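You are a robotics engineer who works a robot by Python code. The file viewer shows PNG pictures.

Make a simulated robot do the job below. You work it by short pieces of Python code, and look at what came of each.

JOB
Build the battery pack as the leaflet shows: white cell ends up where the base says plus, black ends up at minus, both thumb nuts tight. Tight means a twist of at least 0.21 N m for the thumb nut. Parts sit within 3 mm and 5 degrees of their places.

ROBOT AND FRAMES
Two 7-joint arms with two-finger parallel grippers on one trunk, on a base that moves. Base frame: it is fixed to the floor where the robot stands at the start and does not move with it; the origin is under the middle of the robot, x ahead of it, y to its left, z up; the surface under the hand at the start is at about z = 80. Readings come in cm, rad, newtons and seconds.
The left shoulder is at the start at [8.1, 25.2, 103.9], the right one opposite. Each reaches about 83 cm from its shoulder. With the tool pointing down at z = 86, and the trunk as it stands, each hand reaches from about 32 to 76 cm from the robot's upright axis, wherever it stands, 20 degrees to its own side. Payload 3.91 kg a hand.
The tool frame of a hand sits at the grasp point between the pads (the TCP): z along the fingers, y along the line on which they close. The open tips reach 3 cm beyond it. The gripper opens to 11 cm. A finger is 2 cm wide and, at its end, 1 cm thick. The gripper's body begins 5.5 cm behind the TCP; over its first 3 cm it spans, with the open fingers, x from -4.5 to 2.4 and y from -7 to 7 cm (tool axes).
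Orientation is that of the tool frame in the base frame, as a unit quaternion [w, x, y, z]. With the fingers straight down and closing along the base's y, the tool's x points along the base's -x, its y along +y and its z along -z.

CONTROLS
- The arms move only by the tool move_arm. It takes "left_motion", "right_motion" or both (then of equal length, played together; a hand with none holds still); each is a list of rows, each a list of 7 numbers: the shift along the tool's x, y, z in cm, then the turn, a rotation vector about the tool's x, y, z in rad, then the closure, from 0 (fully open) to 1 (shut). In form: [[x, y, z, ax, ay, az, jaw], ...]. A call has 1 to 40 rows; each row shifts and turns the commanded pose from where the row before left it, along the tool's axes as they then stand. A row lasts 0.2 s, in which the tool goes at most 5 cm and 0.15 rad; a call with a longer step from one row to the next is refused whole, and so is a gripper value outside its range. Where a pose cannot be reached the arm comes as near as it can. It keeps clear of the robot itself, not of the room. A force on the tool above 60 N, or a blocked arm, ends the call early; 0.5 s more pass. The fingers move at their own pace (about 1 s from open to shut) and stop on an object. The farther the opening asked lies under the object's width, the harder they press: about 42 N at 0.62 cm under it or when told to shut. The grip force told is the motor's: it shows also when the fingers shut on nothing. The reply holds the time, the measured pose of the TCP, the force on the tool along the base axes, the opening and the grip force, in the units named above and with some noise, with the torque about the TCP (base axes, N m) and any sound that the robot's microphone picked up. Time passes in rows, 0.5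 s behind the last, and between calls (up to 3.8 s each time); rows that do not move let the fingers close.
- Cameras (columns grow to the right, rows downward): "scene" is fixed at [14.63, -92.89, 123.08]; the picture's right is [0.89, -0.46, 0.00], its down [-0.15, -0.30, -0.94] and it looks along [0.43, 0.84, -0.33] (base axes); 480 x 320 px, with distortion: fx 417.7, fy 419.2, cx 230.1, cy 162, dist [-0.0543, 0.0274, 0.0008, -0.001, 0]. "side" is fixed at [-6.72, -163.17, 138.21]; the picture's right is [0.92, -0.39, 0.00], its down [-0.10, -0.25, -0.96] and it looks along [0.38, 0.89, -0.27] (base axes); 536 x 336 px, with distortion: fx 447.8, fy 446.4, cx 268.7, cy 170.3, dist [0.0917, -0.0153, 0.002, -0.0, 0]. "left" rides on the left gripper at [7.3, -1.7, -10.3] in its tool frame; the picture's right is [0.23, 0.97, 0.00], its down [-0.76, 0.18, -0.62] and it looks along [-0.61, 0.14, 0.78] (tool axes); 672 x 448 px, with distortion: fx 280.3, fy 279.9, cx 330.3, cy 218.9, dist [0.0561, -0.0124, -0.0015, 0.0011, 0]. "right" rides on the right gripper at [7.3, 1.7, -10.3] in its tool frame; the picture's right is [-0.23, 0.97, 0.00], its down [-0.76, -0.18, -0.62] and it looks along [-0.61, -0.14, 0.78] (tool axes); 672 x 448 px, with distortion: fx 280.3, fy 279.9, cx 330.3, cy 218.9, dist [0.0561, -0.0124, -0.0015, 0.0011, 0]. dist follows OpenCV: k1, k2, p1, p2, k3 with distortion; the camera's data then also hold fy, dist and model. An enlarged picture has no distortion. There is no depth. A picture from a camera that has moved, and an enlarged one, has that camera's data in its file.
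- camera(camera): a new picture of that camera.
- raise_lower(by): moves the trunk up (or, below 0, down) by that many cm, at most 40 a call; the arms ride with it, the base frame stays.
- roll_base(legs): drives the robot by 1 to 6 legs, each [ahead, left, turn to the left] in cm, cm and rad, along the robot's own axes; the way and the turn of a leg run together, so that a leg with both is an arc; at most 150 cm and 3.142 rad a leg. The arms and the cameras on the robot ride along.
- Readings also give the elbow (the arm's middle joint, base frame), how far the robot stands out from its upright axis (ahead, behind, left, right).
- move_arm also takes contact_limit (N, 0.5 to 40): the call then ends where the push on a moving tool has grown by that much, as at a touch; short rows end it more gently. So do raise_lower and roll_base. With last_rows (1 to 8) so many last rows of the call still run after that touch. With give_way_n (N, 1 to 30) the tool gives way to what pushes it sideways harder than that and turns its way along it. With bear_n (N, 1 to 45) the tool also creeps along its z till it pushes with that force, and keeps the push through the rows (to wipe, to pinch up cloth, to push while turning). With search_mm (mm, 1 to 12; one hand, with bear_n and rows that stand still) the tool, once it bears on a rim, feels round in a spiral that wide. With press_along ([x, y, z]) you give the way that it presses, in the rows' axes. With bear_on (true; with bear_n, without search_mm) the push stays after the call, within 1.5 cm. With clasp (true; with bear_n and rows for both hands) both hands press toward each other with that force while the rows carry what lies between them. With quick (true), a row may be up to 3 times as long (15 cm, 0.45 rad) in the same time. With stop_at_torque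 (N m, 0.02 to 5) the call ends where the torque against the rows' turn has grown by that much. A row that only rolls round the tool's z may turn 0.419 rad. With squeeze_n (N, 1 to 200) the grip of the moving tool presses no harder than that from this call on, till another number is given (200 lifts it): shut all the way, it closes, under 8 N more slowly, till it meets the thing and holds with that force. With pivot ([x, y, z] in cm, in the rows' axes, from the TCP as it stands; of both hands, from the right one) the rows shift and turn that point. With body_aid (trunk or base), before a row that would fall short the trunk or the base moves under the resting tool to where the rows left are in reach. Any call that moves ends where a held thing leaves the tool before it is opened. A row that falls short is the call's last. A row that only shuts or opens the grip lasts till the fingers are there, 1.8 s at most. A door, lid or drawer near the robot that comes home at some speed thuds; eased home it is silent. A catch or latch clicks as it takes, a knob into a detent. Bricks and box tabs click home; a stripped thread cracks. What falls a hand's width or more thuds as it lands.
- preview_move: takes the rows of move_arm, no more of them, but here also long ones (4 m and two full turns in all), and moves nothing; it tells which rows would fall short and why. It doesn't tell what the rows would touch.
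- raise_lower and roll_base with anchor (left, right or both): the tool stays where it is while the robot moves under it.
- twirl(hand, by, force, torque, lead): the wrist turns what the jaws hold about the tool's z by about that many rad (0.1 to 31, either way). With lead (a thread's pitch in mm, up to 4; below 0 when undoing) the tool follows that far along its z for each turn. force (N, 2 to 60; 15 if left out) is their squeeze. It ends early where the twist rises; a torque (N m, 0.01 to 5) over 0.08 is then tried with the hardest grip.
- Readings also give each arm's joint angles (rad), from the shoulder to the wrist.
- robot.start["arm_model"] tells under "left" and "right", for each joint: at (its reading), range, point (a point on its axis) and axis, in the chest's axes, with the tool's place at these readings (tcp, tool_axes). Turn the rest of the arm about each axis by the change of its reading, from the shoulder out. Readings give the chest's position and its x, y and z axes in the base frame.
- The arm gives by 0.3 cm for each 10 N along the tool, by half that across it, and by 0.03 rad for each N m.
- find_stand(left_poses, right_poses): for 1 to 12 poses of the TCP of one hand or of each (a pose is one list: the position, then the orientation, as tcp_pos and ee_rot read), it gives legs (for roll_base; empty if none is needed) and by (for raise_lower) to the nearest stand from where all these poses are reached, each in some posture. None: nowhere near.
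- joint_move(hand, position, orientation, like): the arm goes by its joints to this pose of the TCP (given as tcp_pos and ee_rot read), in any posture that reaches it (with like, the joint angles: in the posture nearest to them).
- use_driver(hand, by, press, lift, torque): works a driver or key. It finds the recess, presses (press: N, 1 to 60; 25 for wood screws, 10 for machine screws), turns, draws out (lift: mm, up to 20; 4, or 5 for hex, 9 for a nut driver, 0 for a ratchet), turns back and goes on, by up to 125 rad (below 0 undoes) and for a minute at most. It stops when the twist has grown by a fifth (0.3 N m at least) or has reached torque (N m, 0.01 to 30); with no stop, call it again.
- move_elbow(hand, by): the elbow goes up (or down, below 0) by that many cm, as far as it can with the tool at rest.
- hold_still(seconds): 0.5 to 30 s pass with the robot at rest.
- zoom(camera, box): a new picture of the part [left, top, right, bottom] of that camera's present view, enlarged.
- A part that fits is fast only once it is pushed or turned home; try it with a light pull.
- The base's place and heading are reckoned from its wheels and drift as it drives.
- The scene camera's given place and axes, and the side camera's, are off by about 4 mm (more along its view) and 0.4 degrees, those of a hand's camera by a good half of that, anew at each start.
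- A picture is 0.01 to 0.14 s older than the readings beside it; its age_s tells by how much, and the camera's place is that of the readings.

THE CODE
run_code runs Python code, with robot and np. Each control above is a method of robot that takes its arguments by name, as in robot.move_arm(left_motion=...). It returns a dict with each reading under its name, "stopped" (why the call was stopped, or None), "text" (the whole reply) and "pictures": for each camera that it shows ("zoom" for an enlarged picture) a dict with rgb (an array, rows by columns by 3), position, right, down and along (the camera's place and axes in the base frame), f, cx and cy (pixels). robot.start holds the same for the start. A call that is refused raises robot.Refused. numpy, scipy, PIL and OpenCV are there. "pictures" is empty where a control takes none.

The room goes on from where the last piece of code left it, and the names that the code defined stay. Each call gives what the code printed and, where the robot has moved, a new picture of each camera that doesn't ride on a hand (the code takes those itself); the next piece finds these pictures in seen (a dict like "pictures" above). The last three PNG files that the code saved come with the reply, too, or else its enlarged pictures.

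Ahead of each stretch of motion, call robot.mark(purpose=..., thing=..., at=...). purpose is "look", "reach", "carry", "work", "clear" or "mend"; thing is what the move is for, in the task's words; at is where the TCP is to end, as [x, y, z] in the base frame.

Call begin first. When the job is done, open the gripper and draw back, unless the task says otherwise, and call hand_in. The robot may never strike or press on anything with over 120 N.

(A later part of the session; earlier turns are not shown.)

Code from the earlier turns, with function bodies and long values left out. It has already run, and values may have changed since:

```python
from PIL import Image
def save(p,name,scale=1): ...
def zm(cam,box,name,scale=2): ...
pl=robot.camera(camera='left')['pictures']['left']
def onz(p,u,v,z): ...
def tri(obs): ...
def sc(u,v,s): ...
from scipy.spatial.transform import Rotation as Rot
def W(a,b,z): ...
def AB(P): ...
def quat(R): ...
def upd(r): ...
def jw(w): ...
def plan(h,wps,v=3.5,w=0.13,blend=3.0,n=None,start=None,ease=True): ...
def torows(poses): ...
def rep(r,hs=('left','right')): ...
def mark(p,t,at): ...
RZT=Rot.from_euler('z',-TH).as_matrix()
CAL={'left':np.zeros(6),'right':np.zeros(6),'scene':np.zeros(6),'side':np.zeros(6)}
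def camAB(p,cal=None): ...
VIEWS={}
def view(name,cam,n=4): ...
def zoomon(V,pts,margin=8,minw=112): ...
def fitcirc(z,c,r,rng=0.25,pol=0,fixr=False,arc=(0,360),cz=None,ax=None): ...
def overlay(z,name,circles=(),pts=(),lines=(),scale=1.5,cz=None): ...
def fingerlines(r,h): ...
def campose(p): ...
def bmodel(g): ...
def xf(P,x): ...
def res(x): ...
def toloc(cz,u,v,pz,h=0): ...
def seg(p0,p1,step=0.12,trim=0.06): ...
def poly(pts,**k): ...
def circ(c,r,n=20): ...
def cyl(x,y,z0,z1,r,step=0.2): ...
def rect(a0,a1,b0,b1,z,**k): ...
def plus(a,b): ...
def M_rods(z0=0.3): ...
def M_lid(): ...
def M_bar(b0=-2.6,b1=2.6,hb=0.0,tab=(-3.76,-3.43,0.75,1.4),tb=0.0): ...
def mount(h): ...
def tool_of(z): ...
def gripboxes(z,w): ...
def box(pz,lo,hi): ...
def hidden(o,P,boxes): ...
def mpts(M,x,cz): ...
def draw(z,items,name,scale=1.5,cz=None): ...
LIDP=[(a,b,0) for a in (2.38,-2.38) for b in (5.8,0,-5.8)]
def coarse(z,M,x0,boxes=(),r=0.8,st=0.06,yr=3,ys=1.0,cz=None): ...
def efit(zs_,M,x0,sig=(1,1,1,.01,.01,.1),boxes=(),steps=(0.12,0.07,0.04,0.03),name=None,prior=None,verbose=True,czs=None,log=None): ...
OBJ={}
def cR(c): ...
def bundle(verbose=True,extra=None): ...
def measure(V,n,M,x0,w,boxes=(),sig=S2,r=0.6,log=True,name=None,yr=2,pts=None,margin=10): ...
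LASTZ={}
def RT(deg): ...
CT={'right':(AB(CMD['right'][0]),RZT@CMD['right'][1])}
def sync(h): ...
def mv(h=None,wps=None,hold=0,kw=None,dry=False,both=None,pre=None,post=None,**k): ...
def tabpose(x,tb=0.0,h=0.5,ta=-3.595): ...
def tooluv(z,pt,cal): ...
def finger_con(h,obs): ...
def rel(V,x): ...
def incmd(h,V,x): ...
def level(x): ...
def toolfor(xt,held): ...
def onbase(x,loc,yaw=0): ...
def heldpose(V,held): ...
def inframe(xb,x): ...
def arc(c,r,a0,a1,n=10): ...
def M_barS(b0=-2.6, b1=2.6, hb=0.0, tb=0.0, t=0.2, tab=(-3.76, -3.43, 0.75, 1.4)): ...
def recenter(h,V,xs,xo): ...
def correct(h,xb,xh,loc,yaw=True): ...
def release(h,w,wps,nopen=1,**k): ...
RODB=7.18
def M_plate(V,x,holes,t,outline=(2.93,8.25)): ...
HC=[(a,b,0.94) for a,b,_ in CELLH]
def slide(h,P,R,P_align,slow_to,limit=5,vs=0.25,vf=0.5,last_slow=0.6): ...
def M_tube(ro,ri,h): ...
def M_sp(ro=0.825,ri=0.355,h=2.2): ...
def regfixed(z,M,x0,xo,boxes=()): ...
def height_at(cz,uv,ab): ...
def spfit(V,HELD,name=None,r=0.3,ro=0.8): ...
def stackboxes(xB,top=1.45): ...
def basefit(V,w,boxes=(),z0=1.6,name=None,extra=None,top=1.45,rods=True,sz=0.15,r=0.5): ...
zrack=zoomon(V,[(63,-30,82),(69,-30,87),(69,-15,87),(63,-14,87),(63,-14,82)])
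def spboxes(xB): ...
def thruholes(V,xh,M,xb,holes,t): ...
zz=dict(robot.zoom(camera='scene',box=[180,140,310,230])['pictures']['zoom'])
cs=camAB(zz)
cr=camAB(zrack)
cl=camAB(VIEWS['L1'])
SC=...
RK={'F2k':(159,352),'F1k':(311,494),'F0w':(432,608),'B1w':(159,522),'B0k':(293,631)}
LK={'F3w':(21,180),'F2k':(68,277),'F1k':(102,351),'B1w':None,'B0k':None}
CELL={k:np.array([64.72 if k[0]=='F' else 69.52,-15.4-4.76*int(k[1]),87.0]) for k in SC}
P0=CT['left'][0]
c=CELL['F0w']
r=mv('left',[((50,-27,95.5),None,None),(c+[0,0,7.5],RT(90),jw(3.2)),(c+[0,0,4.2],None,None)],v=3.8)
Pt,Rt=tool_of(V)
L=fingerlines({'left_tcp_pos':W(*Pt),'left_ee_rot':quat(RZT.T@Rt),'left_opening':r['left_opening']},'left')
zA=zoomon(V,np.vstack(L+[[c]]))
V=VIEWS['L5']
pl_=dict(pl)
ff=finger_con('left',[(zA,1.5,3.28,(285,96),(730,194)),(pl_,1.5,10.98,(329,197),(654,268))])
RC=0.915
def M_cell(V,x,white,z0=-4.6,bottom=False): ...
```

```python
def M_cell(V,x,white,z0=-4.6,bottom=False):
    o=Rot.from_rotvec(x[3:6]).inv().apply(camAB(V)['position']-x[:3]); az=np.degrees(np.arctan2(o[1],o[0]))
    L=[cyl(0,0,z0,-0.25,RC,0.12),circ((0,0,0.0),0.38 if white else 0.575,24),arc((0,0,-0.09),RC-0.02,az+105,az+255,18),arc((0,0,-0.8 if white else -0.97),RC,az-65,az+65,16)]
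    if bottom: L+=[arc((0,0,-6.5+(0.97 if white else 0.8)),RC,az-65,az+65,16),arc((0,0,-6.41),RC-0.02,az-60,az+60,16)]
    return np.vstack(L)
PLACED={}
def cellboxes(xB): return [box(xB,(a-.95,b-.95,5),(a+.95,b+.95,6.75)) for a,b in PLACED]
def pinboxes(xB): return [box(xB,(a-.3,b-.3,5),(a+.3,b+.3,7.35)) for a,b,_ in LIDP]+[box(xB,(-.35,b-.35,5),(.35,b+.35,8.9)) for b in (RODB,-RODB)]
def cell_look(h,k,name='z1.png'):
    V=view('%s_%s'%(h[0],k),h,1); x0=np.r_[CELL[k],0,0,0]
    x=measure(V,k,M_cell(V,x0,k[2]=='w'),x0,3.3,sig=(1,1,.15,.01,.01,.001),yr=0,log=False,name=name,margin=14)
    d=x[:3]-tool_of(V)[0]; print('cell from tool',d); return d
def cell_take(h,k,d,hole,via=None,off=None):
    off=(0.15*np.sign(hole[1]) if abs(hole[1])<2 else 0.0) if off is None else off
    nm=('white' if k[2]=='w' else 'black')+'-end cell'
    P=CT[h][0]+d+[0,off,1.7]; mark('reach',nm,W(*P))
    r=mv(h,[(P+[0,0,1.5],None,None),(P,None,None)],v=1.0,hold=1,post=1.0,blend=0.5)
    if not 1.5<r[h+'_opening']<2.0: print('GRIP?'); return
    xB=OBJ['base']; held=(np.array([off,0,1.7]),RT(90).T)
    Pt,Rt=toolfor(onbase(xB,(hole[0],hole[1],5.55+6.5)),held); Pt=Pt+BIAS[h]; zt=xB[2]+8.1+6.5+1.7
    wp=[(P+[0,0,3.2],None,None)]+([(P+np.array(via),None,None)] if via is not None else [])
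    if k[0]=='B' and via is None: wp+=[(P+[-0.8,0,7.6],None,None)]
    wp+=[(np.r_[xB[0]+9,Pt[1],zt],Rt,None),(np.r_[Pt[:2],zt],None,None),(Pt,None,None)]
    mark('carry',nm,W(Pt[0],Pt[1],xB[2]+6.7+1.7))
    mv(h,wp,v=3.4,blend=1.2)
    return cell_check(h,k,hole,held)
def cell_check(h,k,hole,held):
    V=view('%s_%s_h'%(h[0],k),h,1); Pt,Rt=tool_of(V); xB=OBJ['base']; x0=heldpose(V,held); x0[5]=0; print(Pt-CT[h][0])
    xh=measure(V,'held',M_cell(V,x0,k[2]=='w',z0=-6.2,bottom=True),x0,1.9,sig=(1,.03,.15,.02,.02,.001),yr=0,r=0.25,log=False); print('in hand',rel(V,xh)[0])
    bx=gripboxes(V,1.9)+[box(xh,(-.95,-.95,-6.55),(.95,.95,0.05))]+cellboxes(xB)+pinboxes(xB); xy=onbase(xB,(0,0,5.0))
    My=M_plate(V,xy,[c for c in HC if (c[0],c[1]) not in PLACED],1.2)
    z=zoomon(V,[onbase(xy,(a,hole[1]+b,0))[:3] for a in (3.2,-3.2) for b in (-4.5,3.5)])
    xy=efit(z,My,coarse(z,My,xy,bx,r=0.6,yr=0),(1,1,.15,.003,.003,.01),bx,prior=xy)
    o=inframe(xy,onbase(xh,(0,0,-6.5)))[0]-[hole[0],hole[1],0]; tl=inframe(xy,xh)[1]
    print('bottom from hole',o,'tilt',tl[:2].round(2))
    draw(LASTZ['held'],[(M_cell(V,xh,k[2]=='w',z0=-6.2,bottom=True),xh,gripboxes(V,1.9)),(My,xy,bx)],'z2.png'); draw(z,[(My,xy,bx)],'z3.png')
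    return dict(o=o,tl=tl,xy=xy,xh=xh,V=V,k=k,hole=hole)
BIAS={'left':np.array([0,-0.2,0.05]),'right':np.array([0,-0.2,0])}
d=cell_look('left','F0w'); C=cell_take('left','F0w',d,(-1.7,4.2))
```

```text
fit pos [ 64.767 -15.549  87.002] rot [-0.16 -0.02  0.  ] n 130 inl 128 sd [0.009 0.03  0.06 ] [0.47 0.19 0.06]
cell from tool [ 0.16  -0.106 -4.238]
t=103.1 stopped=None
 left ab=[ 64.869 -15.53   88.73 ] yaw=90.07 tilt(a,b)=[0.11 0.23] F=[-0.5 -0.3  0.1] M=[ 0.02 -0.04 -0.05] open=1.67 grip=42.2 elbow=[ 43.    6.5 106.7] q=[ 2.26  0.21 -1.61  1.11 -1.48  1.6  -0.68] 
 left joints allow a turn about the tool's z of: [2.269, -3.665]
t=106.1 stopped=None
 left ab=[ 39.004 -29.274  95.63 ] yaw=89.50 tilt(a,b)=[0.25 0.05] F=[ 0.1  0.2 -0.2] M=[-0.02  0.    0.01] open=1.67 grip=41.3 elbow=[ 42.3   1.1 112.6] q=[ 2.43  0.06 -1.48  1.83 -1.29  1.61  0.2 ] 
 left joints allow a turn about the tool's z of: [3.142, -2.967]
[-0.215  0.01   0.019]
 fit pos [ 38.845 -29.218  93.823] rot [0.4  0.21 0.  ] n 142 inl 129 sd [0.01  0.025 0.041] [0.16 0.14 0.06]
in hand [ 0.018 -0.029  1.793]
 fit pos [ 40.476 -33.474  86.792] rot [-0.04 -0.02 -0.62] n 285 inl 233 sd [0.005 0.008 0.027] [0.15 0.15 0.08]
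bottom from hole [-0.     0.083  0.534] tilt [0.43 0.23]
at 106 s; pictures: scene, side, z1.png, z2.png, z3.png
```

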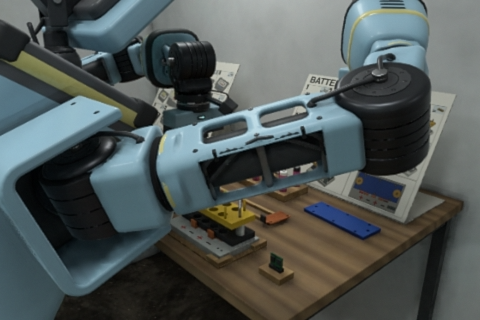

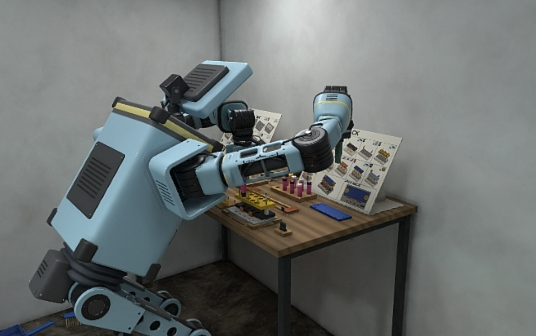

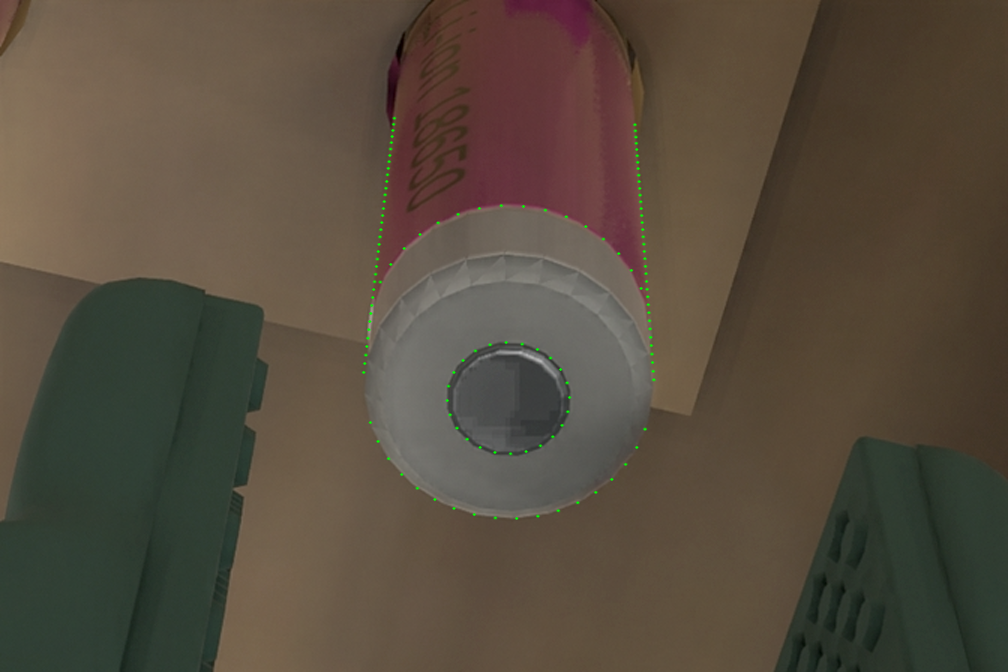

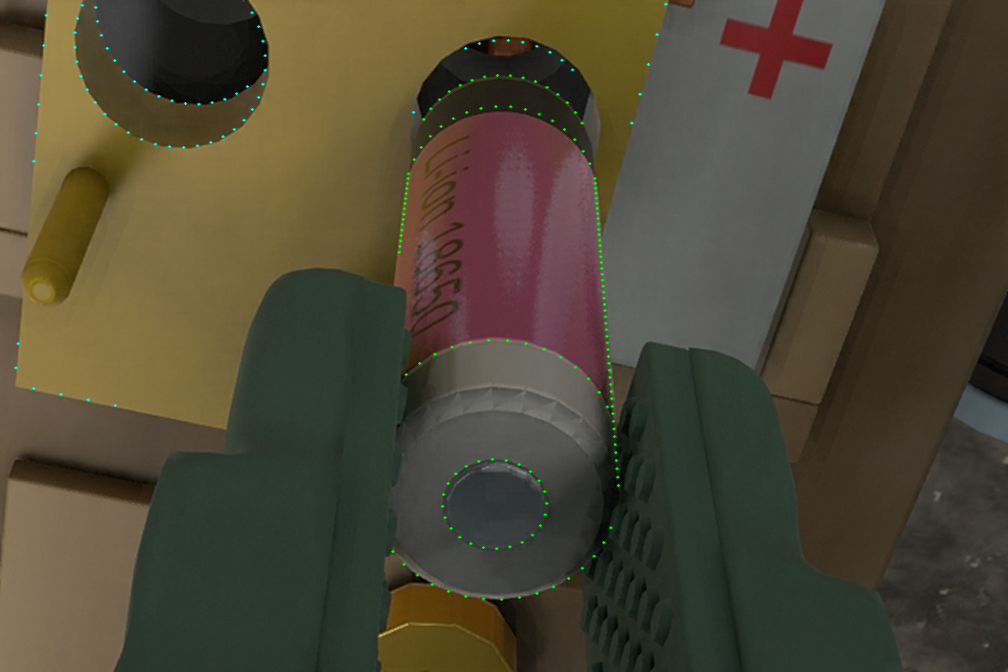

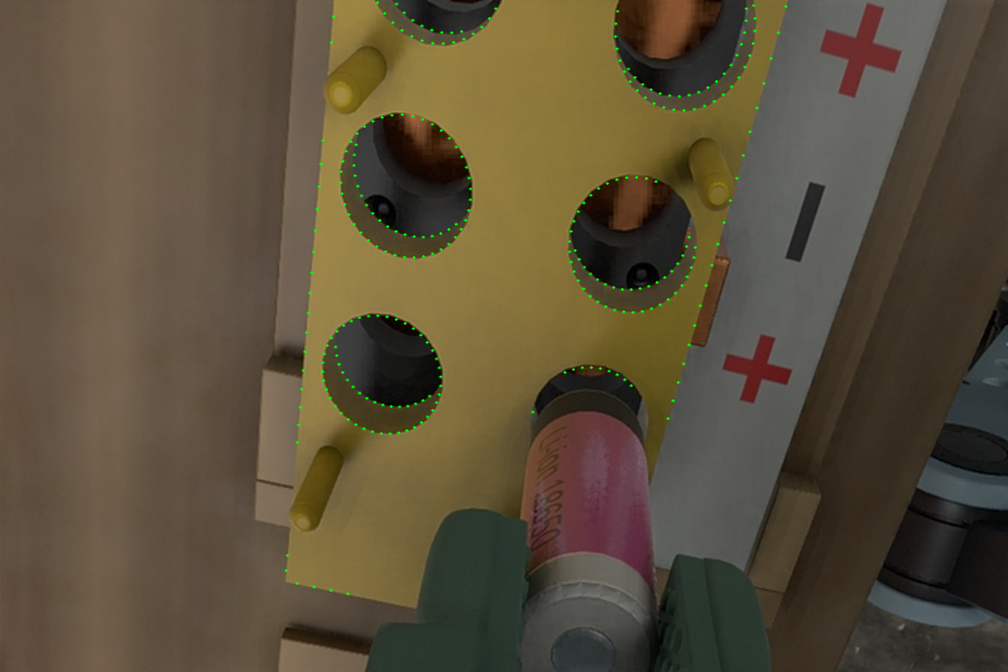

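```python
def cell_insert(h,C,limit=4,extra=(0,0)):
    o,tl=C['o'],C['tl']; P0,R0=CT[h]; Rc=Rot.from_rotvec(np.radians(np.r_[-0.6*tl[:2],0])).as_matrix(); arm=np.array([0,0,8.2])
    P1=P0-np.r_[o[:2],0]+np.r_[extra,0]+(Rc@arm-arm); R1=Rc@R0; zb=P0[2]-o[2]   # tool height at which the bottom is level with the yellow top
    ps=plan(h,[(np.r_[P1[:2],zb+0.3],R1,None)],start=CT[h],n=2,ease=False)
    for dz,v in ((-0.45,0.25),(-3.3,0.5),(-4.0,0.25),(-4.78,0.35)):
        ps+=plan(h,[(np.r_[P1[:2],zb+dz],None,None)],start=ps[-1][:2],v=v,ease=False)[1:]
    r=upd(robot.move_arm(**{h+'_motion':torows(ps)},contact_limit=limit)); CT[h]=ps[-1][:2]; C['zb']=zb
    if r['stopped']: sync(h)
    rep(r,(h,)); print('depth',zb-AB(r[h+'_tcp_pos'])[2]); return r
r=cell_insert('left',C)
V=view('Lx','left',1); save(V,'z1.png',1.5)
zm('side',[220,180,280,218],'z2.png'); zm('scene',[170,195,250,248],'z3.png')
```

```text
t=109.8 stopped=None
 left ab=[ 39.011 -29.379  90.18 ] yaw=89.50 tilt(a,b)=[0.25 0.05] F=[-0.2 -0.3  0.3] M=[-0.03  0.02  0.  ] open=1.67 grip=42.3 elbow=[ 42.9   1.2 110. ] q=[ 2.36  0.06 -1.57  1.87 -1.38  1.53  0.22] 
 left joints allow a turn about the tool's z of: [3.142, -2.967]
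depth 4.882695397166316
at 110 s; pictures: scene, side, z1.png, z2.png, z3.png
```

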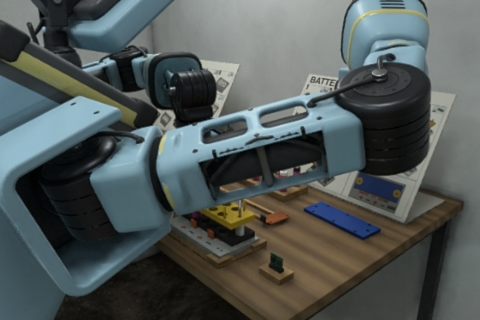

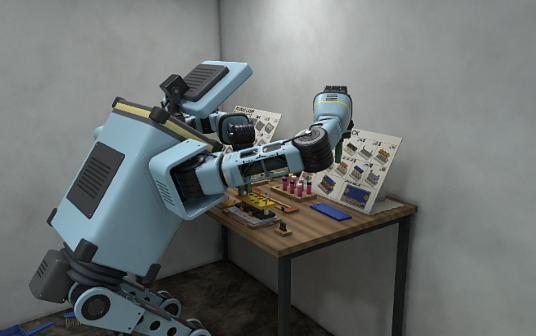

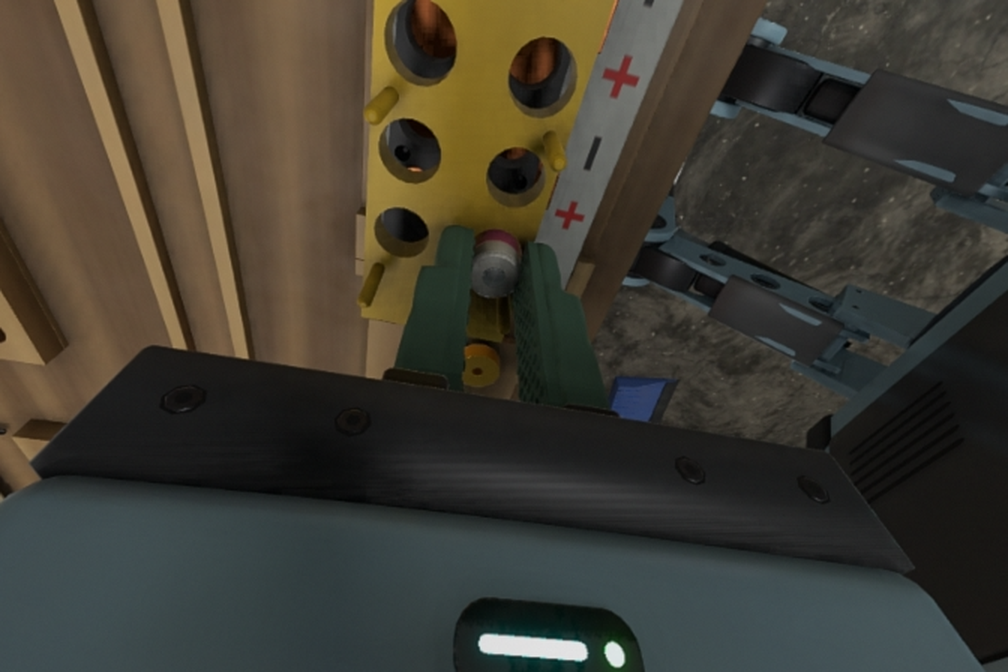

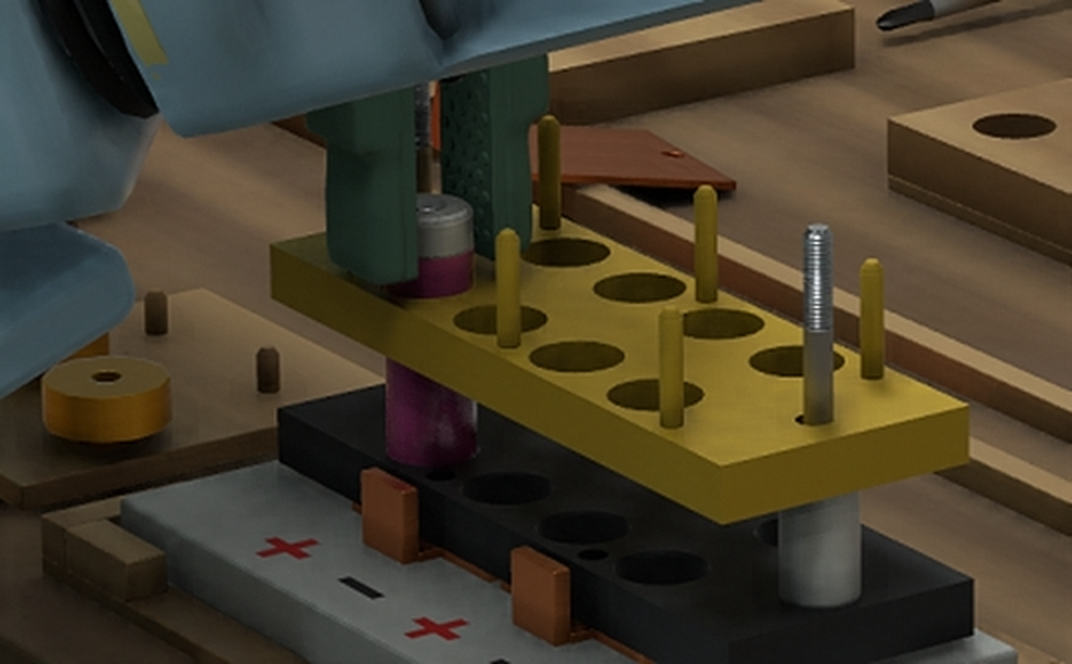

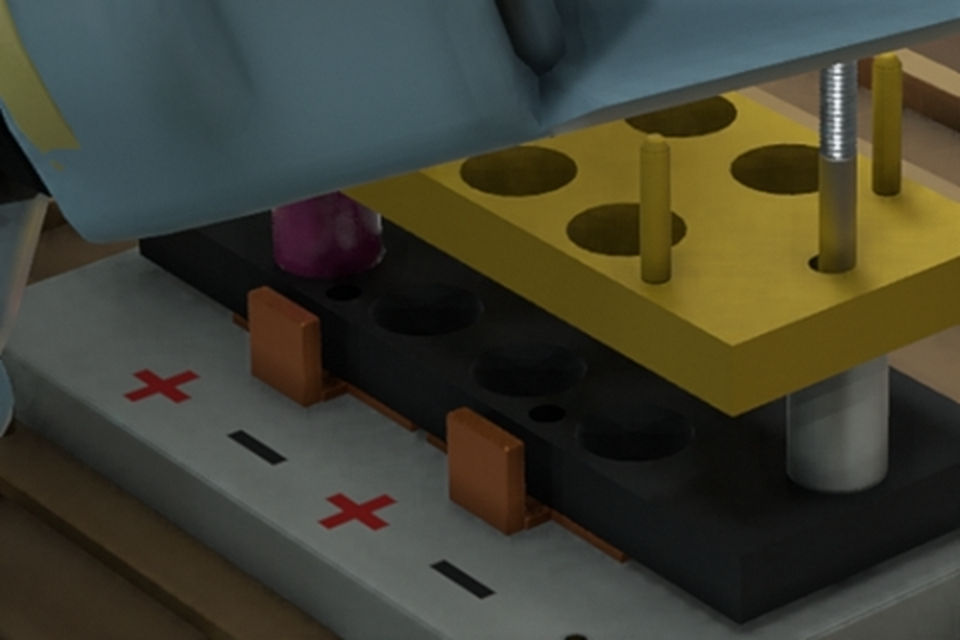

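```python
def cell_next(h,C,k,w=2.4):
    PLACED[C['hole']]=C['k']; P0=CT[h][0]; nm=('white' if C['k'][2]=='w' else 'black')+'-end cell'
    mark('clear',nm,W(*(P0+[0,0,3.2]))); release(h,w,[(P0+[0,0,3.2],None,None)],v=2.0)
    if k is None: return
    c=CELL[k]; mark('reach',('white' if k[2]=='w' else 'black')+'-end cell',W(*(c+[0,0,1.7])))
    mv(h,[(np.r_[47,P0[1],94.5],None,None),(c+[-1.0,0,6.5],RT(90),jw(3.2)),(c+[0,0,4.2],None,None)],v=3.8,blend=2)
    return cell_look(h,k)
d=cell_next('left',C,'B1w')
if np.abs(d[:2]).max()<0.6:
    C=cell_take('left','B1w',d,(1.7,4.2),via=(-4.6,4.6,7.5))
```

```text
t=111.0 stopped=None
 left ab=[ 38.989 -29.384  93.5  ] yaw=89.50 tilt(a,b)=[ 0.14 -0.18] F=[ 0.5 -0.1 -0.1] M=[ 0.02 -0.    0.  ] open=2.38 grip=0.0 elbow=[ 42.5   1.3 111.6] q=[ 2.4   0.06 -1.51  1.84 -1.32  1.57  0.2 ] 
 left joints allow a turn about the tool's z of: [3.142, -2.967]
t=113.7 stopped=None
 left ab=[ 69.361 -20.077  91.3  ] yaw=90.07 tilt(a,b)=[0.04 0.32] F=[0.  0.2 1.1] M=[-0.01 -0.02  0.01] open=3.18 grip=0.1 elbow=[ 42.5  -5.1 107.3] q=[ 2.29 -0.15 -1.61  0.46 -1.47  1.66 -0.97] 
 left joints allow a turn about the tool's z of: [1.92, -4.014]
 fit pos [ 69.551 -20.291  86.939] rot [-0.08 -0.18  0.  ] n 130 inl 127 sd [0.009 0.029 0.059] [0.48 0.19 0.06]
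cell from tool [ 0.263 -0.215 -4.348]
t=115.3 stopped=None
 left ab=[ 69.654 -20.545  88.69 ] yaw=90.07 tilt(a,b)=[0.04 0.32] F=[-0.7  0.9 -1. ] M=[-0.01 -0.01 -0.03] open=1.67 grip=42.3 elbow=[ 42.7  -6.3 106.2] q=[ 2.24 -0.17 -1.62  0.42 -1.48  1.62 -0.99] 
 left joints allow a turn about the tool's z of: [1.92, -4.014]
t=118.5 stopped=None
 left ab=[ 42.456 -29.394  95.54 ] yaw=89.59 tilt(a,b)=[0.06 0.48] F=[ 0.7 -0.5  0.1] M=[ 0.01  0.02 -0.01] open=1.67 grip=41.9 elbow=[ 42.1   1.2 112.7] q=[ 2.42  0.06 -1.51  1.72 -1.3   1.61  0.08] 
 left joints allow a turn about the tool's z of: [3.142, -3.142]
[-0.05   0.019  0.054]
 fit pos [ 42.418 -29.211  94.008] rot [0.89 1.17 0.  ] n 142 inl 134 sd [0.011 0.024 0.041] [0.16 0.13 0.06]
in hand [-0.008 -0.044  1.644]
 fit pos [ 40.654 -33.289  86.788] rot [-0.05  0.03 -0.95] n 230 inl 179 sd [0.008 0.009 0.032] [0.16 0.16 0.11]
bottom from hole [-0.138  0.004  0.726] tilt [0.93 1.14]
at 119 s; pictures: scene, side, z1.png, z2.png, z3.png
```

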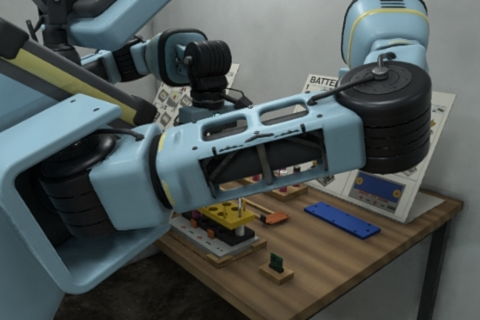

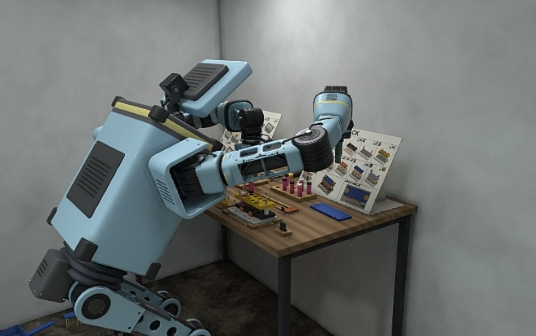

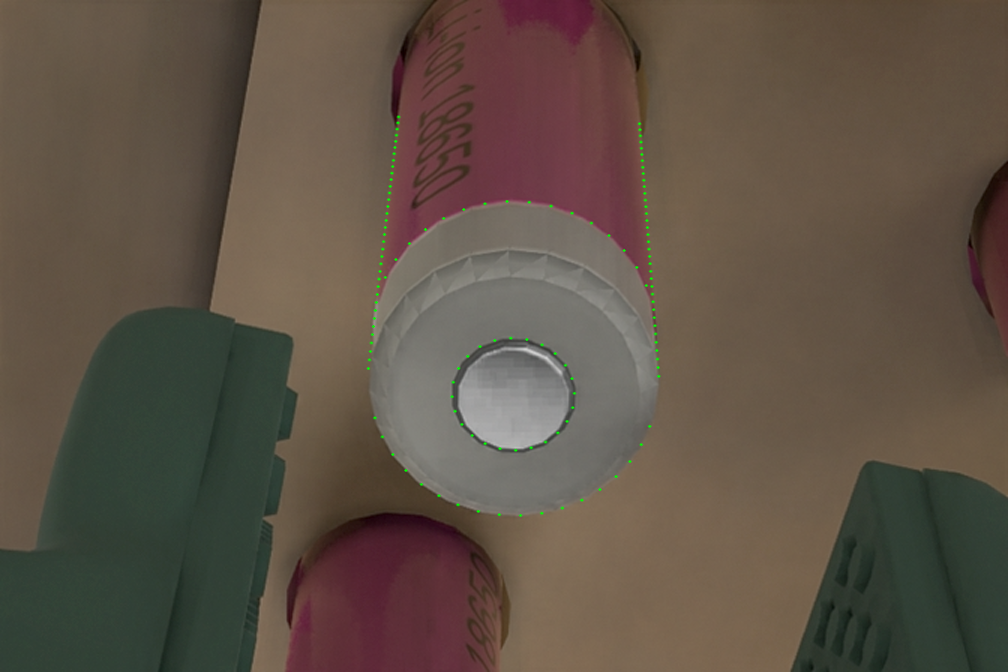

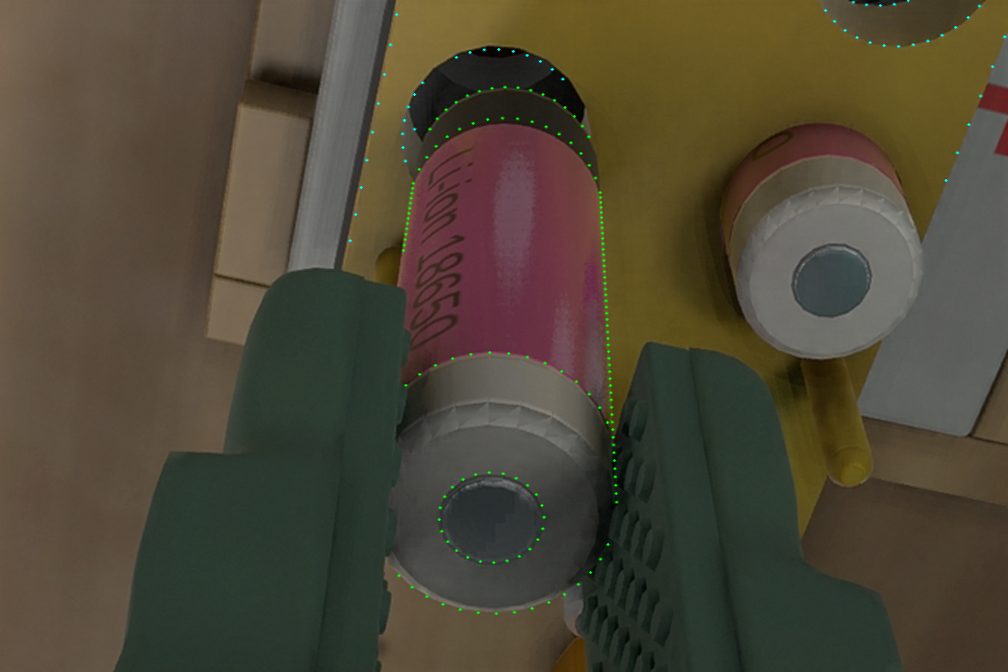

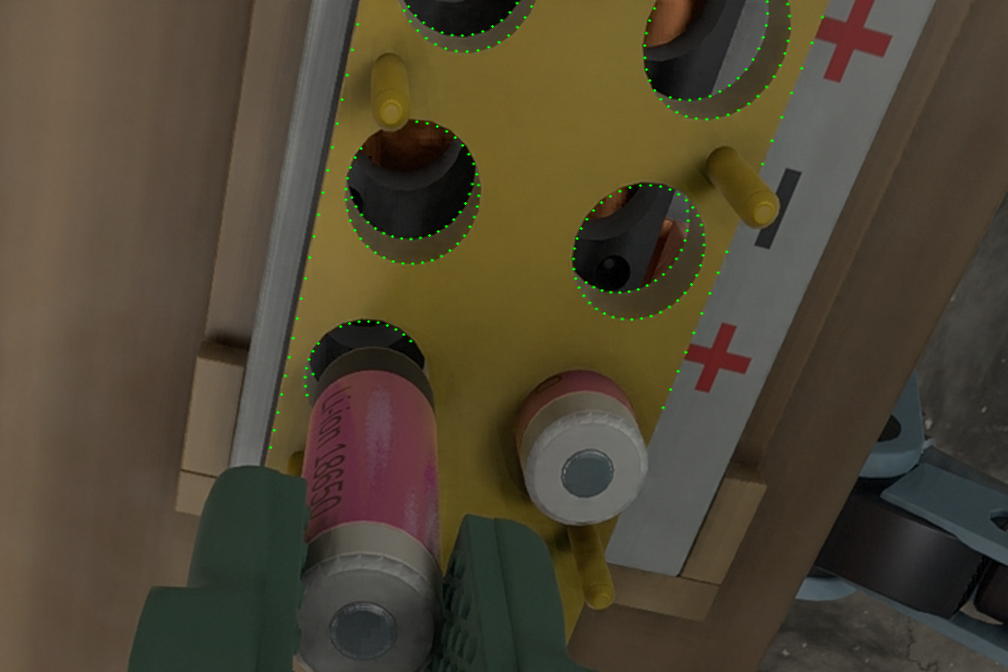

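```python
C['tl']=C['tl']*1.3
r=cell_insert('left',C)
V=view('Lx','left',1); save(V,'z1.png',1.5)
zm('side',[220,180,280,218],'z2.png')
```

```text
t=122.2 stopped=None
 left ab=[ 42.412 -29.271  90.3  ] yaw=89.58 tilt(a,b)=[ 1.32 -0.56] F=[-1.1 -0.6  0.8] M=[-0.04  0.04  0.03] open=1.67 grip=42.3 elbow=[ 43.1   1.9 109.6] q=[ 2.34  0.07 -1.58  1.78 -1.41  1.53  0.12] 
 left joints allow a turn about the tool's z of: [3.142, -2.967]
depth 4.570903021151523
at 122 s; pictures: scene, side, z1.png, z2.png
```

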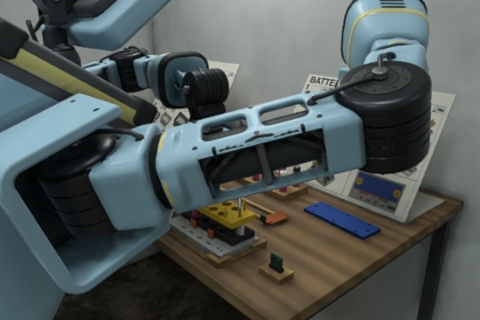

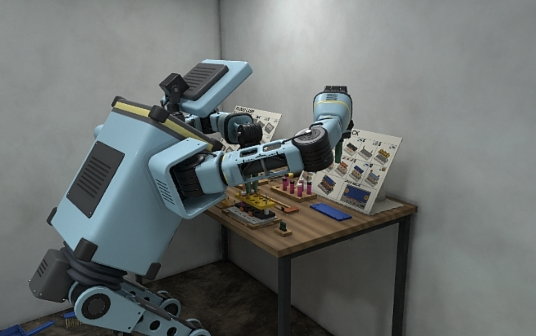

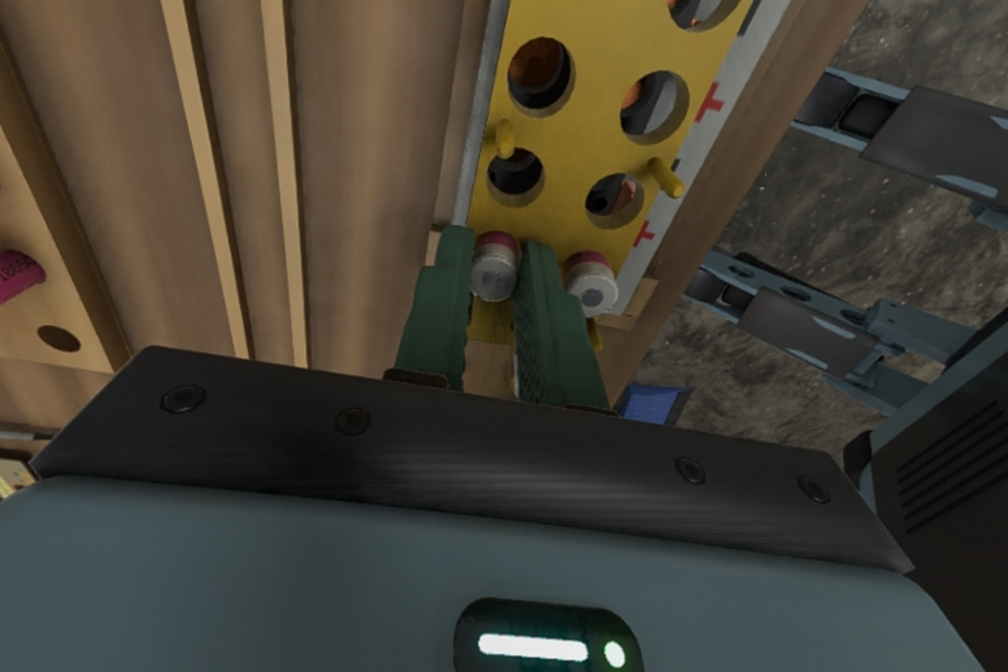

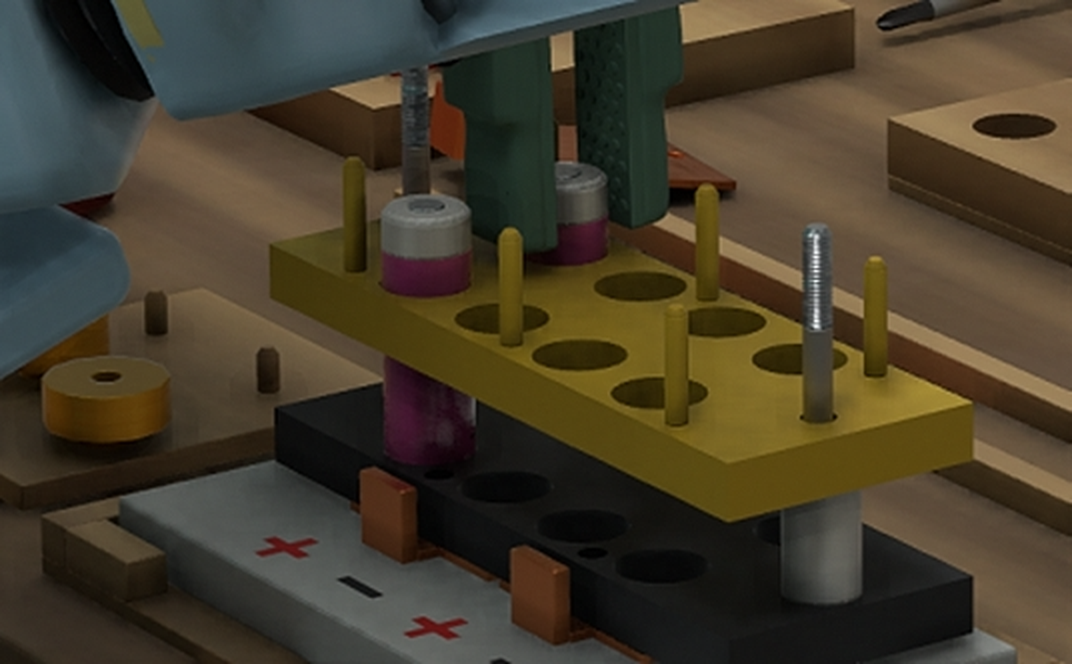

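```python
cell_next('left',C,None)
c=CELL['F3w']; P0=CT['left'][0]
jobs={'left':[((47,P0[1]+1,95),None,None),((52,2,97),RT(90),jw(3.2))],'right':[((62,-44,100),None,None),(c+[0,-1,7.5],RT(90),jw(3.2)),(c+[0,0,4.2],None,None)]}
mark('reach','white-end cell',W(*(c+[0,0,1.7])))
mv(both=jobs,dry=True,v=3.8)
def mindist(jobs,v=3.8):
    ps={hh:plan(hh,w_,start=CT[hh],v=v) for hh,w_ in jobs.items()}; n=max(len(p) for p in ps.values())-1
    ps={hh:plan(hh,w_,start=CT[hh],v=v,n=n) for hh,w_ in jobs.items()}
    return [round(float(np.linalg.norm((a[0]-b[0])[:2])),0) for a,b in zip(ps['left'],ps['right'])]
md=mindist(jobs); print(md)
if min(md)>23:
    r=mv(both=jobs,v=3.8)
    d=cell_look('right','F3w'); V=view('L6','left',1); save(V,'z2.png',1.5)
    zm('side',[220,180,280,218],'z3.png')
```

```text
t=123.5 stopped=None
 left ab=[ 42.433 -29.183  93.33 ] yaw=89.59 tilt(a,b)=[ 1.16 -0.54] F=[-0.  -0.5 -0.7] M=[-0.01  0.01 -0.01] open=2.36 grip=0.1 elbow=[ 42.4   1.9 111.4] q=[ 2.38  0.07 -1.53  1.76 -1.36  1.57  0.11] 
 left joints allow a turn about the tool's z of: [3.142, -3.142]
11 every row is in reach
[29.0, 28.0, 26.0, 27.0, 28.0, 29.0, 29.0, 30.0, 31.0, 32.0, 33.0, 34.0]
t=126.2 stopped=None
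 left ab=[51.976  2.061 97.27 ] yaw=89.91 tilt(a,b)=[-0.09 -0.07] F=[-0.8 -0.5  0. ] M=[-0.01 -0.01  0.  ] open=3.19 grip=0.0 elbow=[ 33.1  25.5 109.3] q=[ 2.38  0.86 -1.49  1.84 -1.36  1.77 -0.58]
 right ab=[ 64.701 -29.819  91.14 ] yaw=89.66 tilt(a,b)=[-0.25 -0.05] F=[-0.4 -0.1  0.6] M=[ 0.03  0.01 -0.02] open=3.15 grip=0.1 elbow=[ 43.6 -52.2 108.5] q=[ 2.3   0.21 -1.62  1.11  1.71 -1.61 -0.66] 
 left joints allow a turn about the tool's z of: [2.443, -3.665] | right joints allow a turn about the tool's z of: [3.665, -2.269]
 fit pos [ 64.619 -29.766  87.051] rot [-0.13  0.24 -0.  ] n 130 inl 128 sd [0.009 0.029 0.06 ] [0.47 0.2  0.06]
cell from tool [-0.088 -0.219 -4.219]
at 126 s; pictures: scene, side, z1.png, z2.png, z3.png
```

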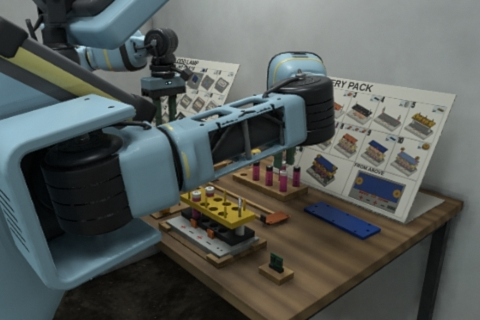

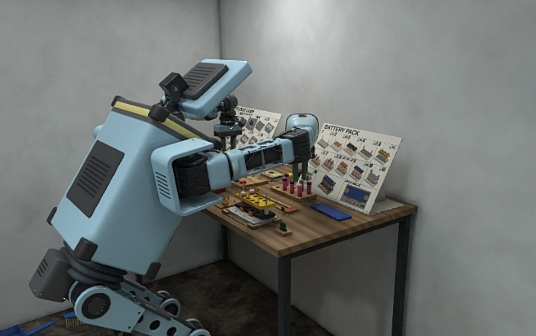

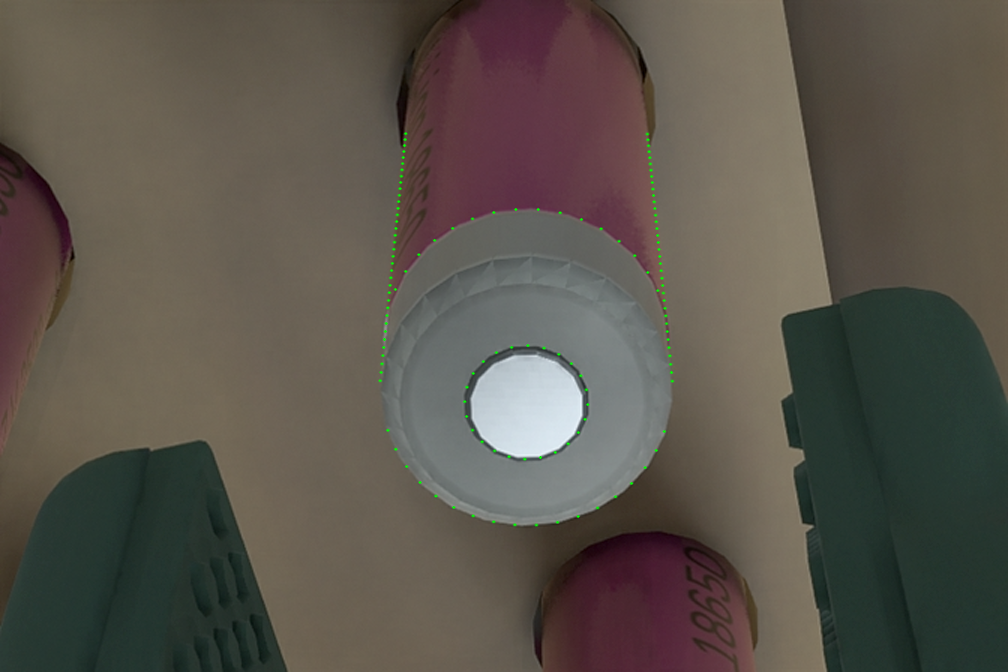

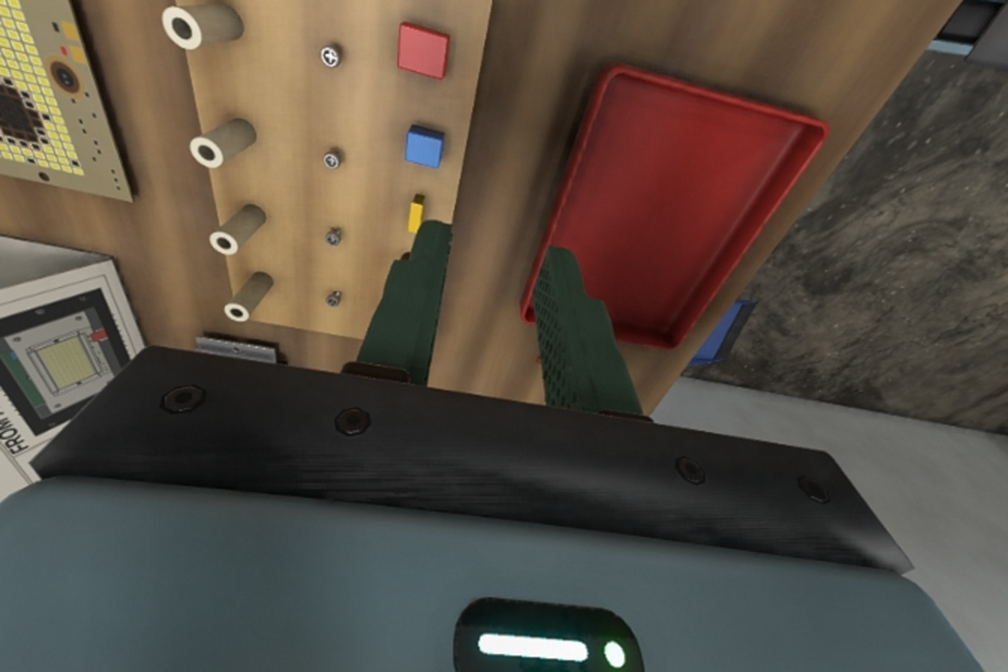

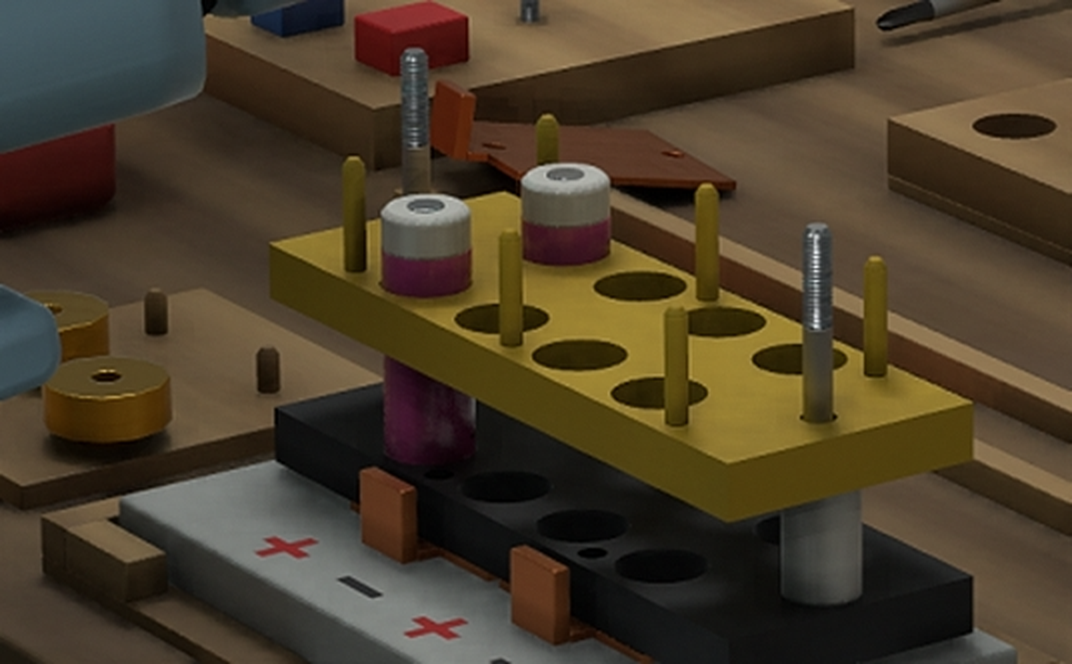

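```python
C=cell_take('right','F3w',d,(-1.7,-1.4))
```

```text
t=127.7 stopped=None
 right ab=[ 64.723 -30.122  88.61 ] yaw=89.66 tilt(a,b)=[-0.16  0.02] F=[ 0.5 -0.1  0.3] M=[ 0.02 -0.    0.03] open=1.66 grip=41.8 elbow=[ 44.  -52.3 106.9] q=[ 2.26  0.23 -1.63  1.13  1.68 -1.58 -0.65] 
 right joints allow a turn about the tool's z of: [3.665, -2.269]
t=130.6 stopped=None
 right ab=[ 39.011 -34.89   95.66 ] yaw=89.18 tilt(a,b)=[-0.41 -0.03] F=[ 0.8  0.4 -0.7] M=[-0.04  0.03  0.  ] open=1.66 grip=41.9 elbow=[ 37.9 -65.7 113.1] q=[ 2.48  0.64 -1.52  2.24  1.93 -1.6   0.06] 
 right joints allow a turn about the tool's z of: [3.142, -3.142]
[0.303 0.289 0.06 ]
 fit pos [ 39.202 -34.511  93.914] rot [ 1.07 -0.5  -0.  ] n 142 inl 132 sd [0.011 0.024 0.042] [0.16 0.13 0.06]
in hand [-0.159  0.055  1.693]
 fit pos [ 40.916 -33.184  86.75 ] rot [ 0.02 -0.03 -0.41] n 234 inl 180 sd [0.01  0.01  0.032] [0.15 0.16 0.11]
bottom from hole [0.051 0.183 0.667] tilt [ 1.05 -0.47]
at 131 s; pictures: scene, side, z2.png, z3.png
```

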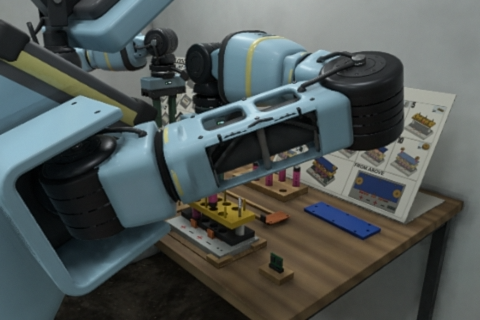

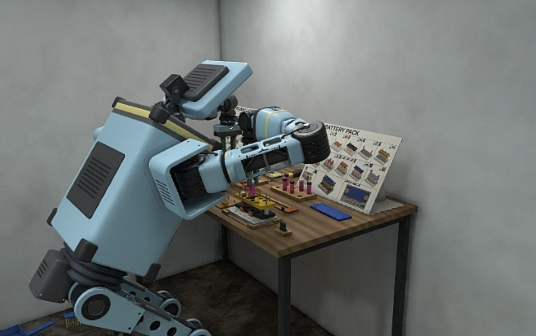

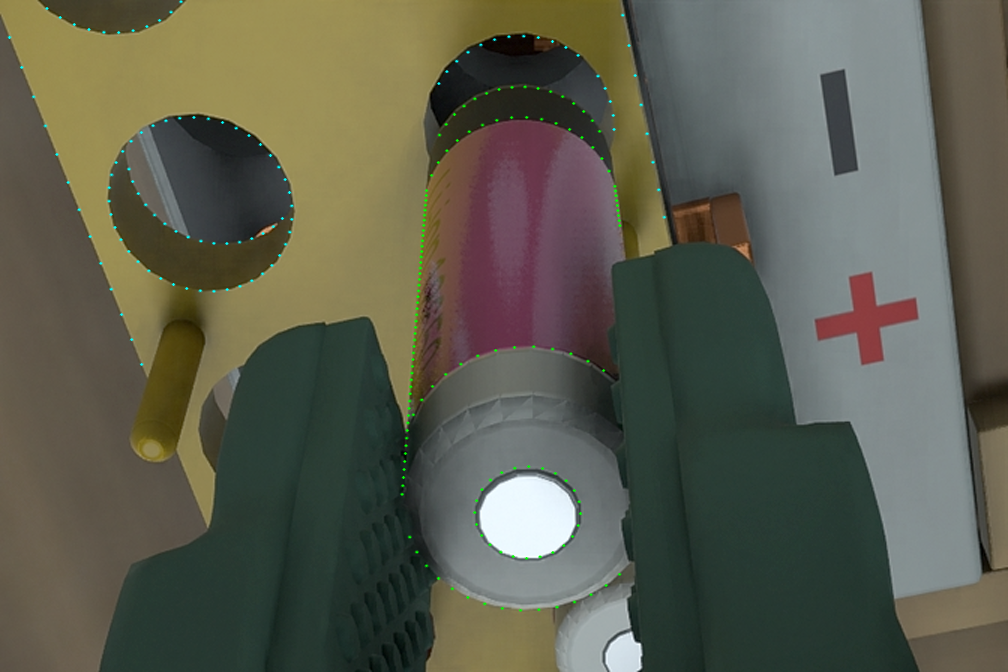

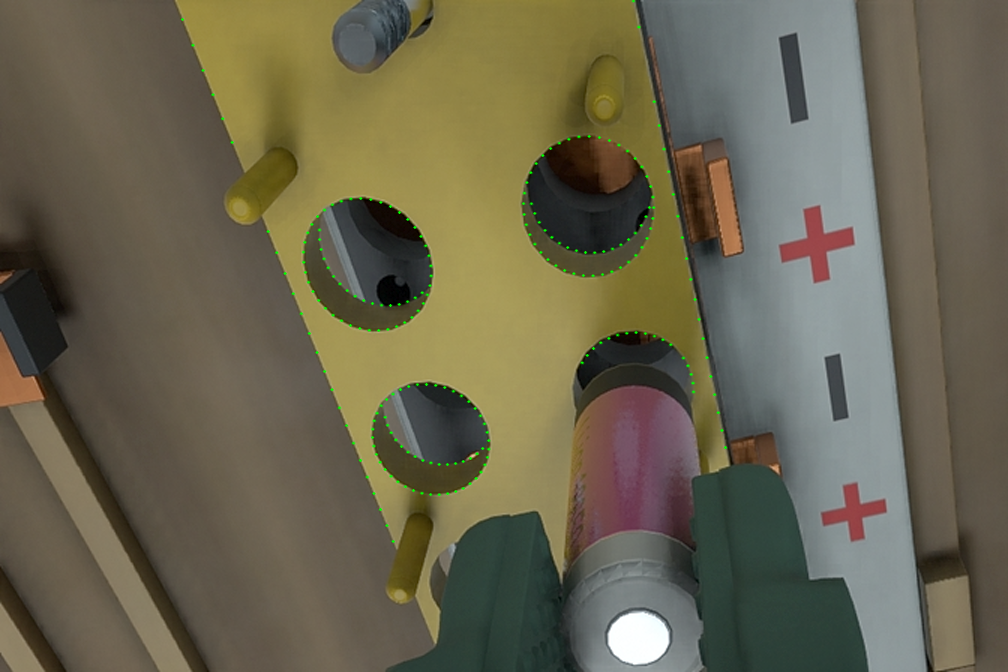

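```python
r=cell_insert('right',C)
zm('side',[220,180,280,218],'z0.png')
if not r['stopped']:
    d=cell_next('right',C,'B2w')
    if np.abs(d[:2]).max()<0.6:
        C=cell_take('right','B2w',d,(1.7,-1.4),via=(-4.6,-4.6,7.5))
else:
    V=view('Rx','right',1); save(V,'z1.png',1.5); zm('side',[220,180,280,218],'z2.png')
```

```text
t=134.8 stopped=stopped in row 17 (right hand): the force on the tool changed by as much as was asked; the commanded pose now lies on the row's line, as far along as the tool got
 right ab=[ 39.104 -34.891  90.23 ] yaw=89.18 tilt(a,b)=[-0.54 -0.42] F=[ 0.2 -0.   0.2] M=[-0.03 -0.    0.01] open=1.66 grip=41.8 elbow=[ 38.5 -65.8 110.2] q=[ 2.38  0.65 -1.61  2.29  1.78 -1.53  0.09] 
 right joints allow a turn about the tool's z of: [2.967, -3.142] | stopped in row 17 (right hand): the force on the tool changed by as much as was asked; the commanded pose now lies on the row's line, as far along as the tool got
depth 4.65006300611897
at 135 s; pictures: scene, side, z0.png, z1.png, z2.png
```

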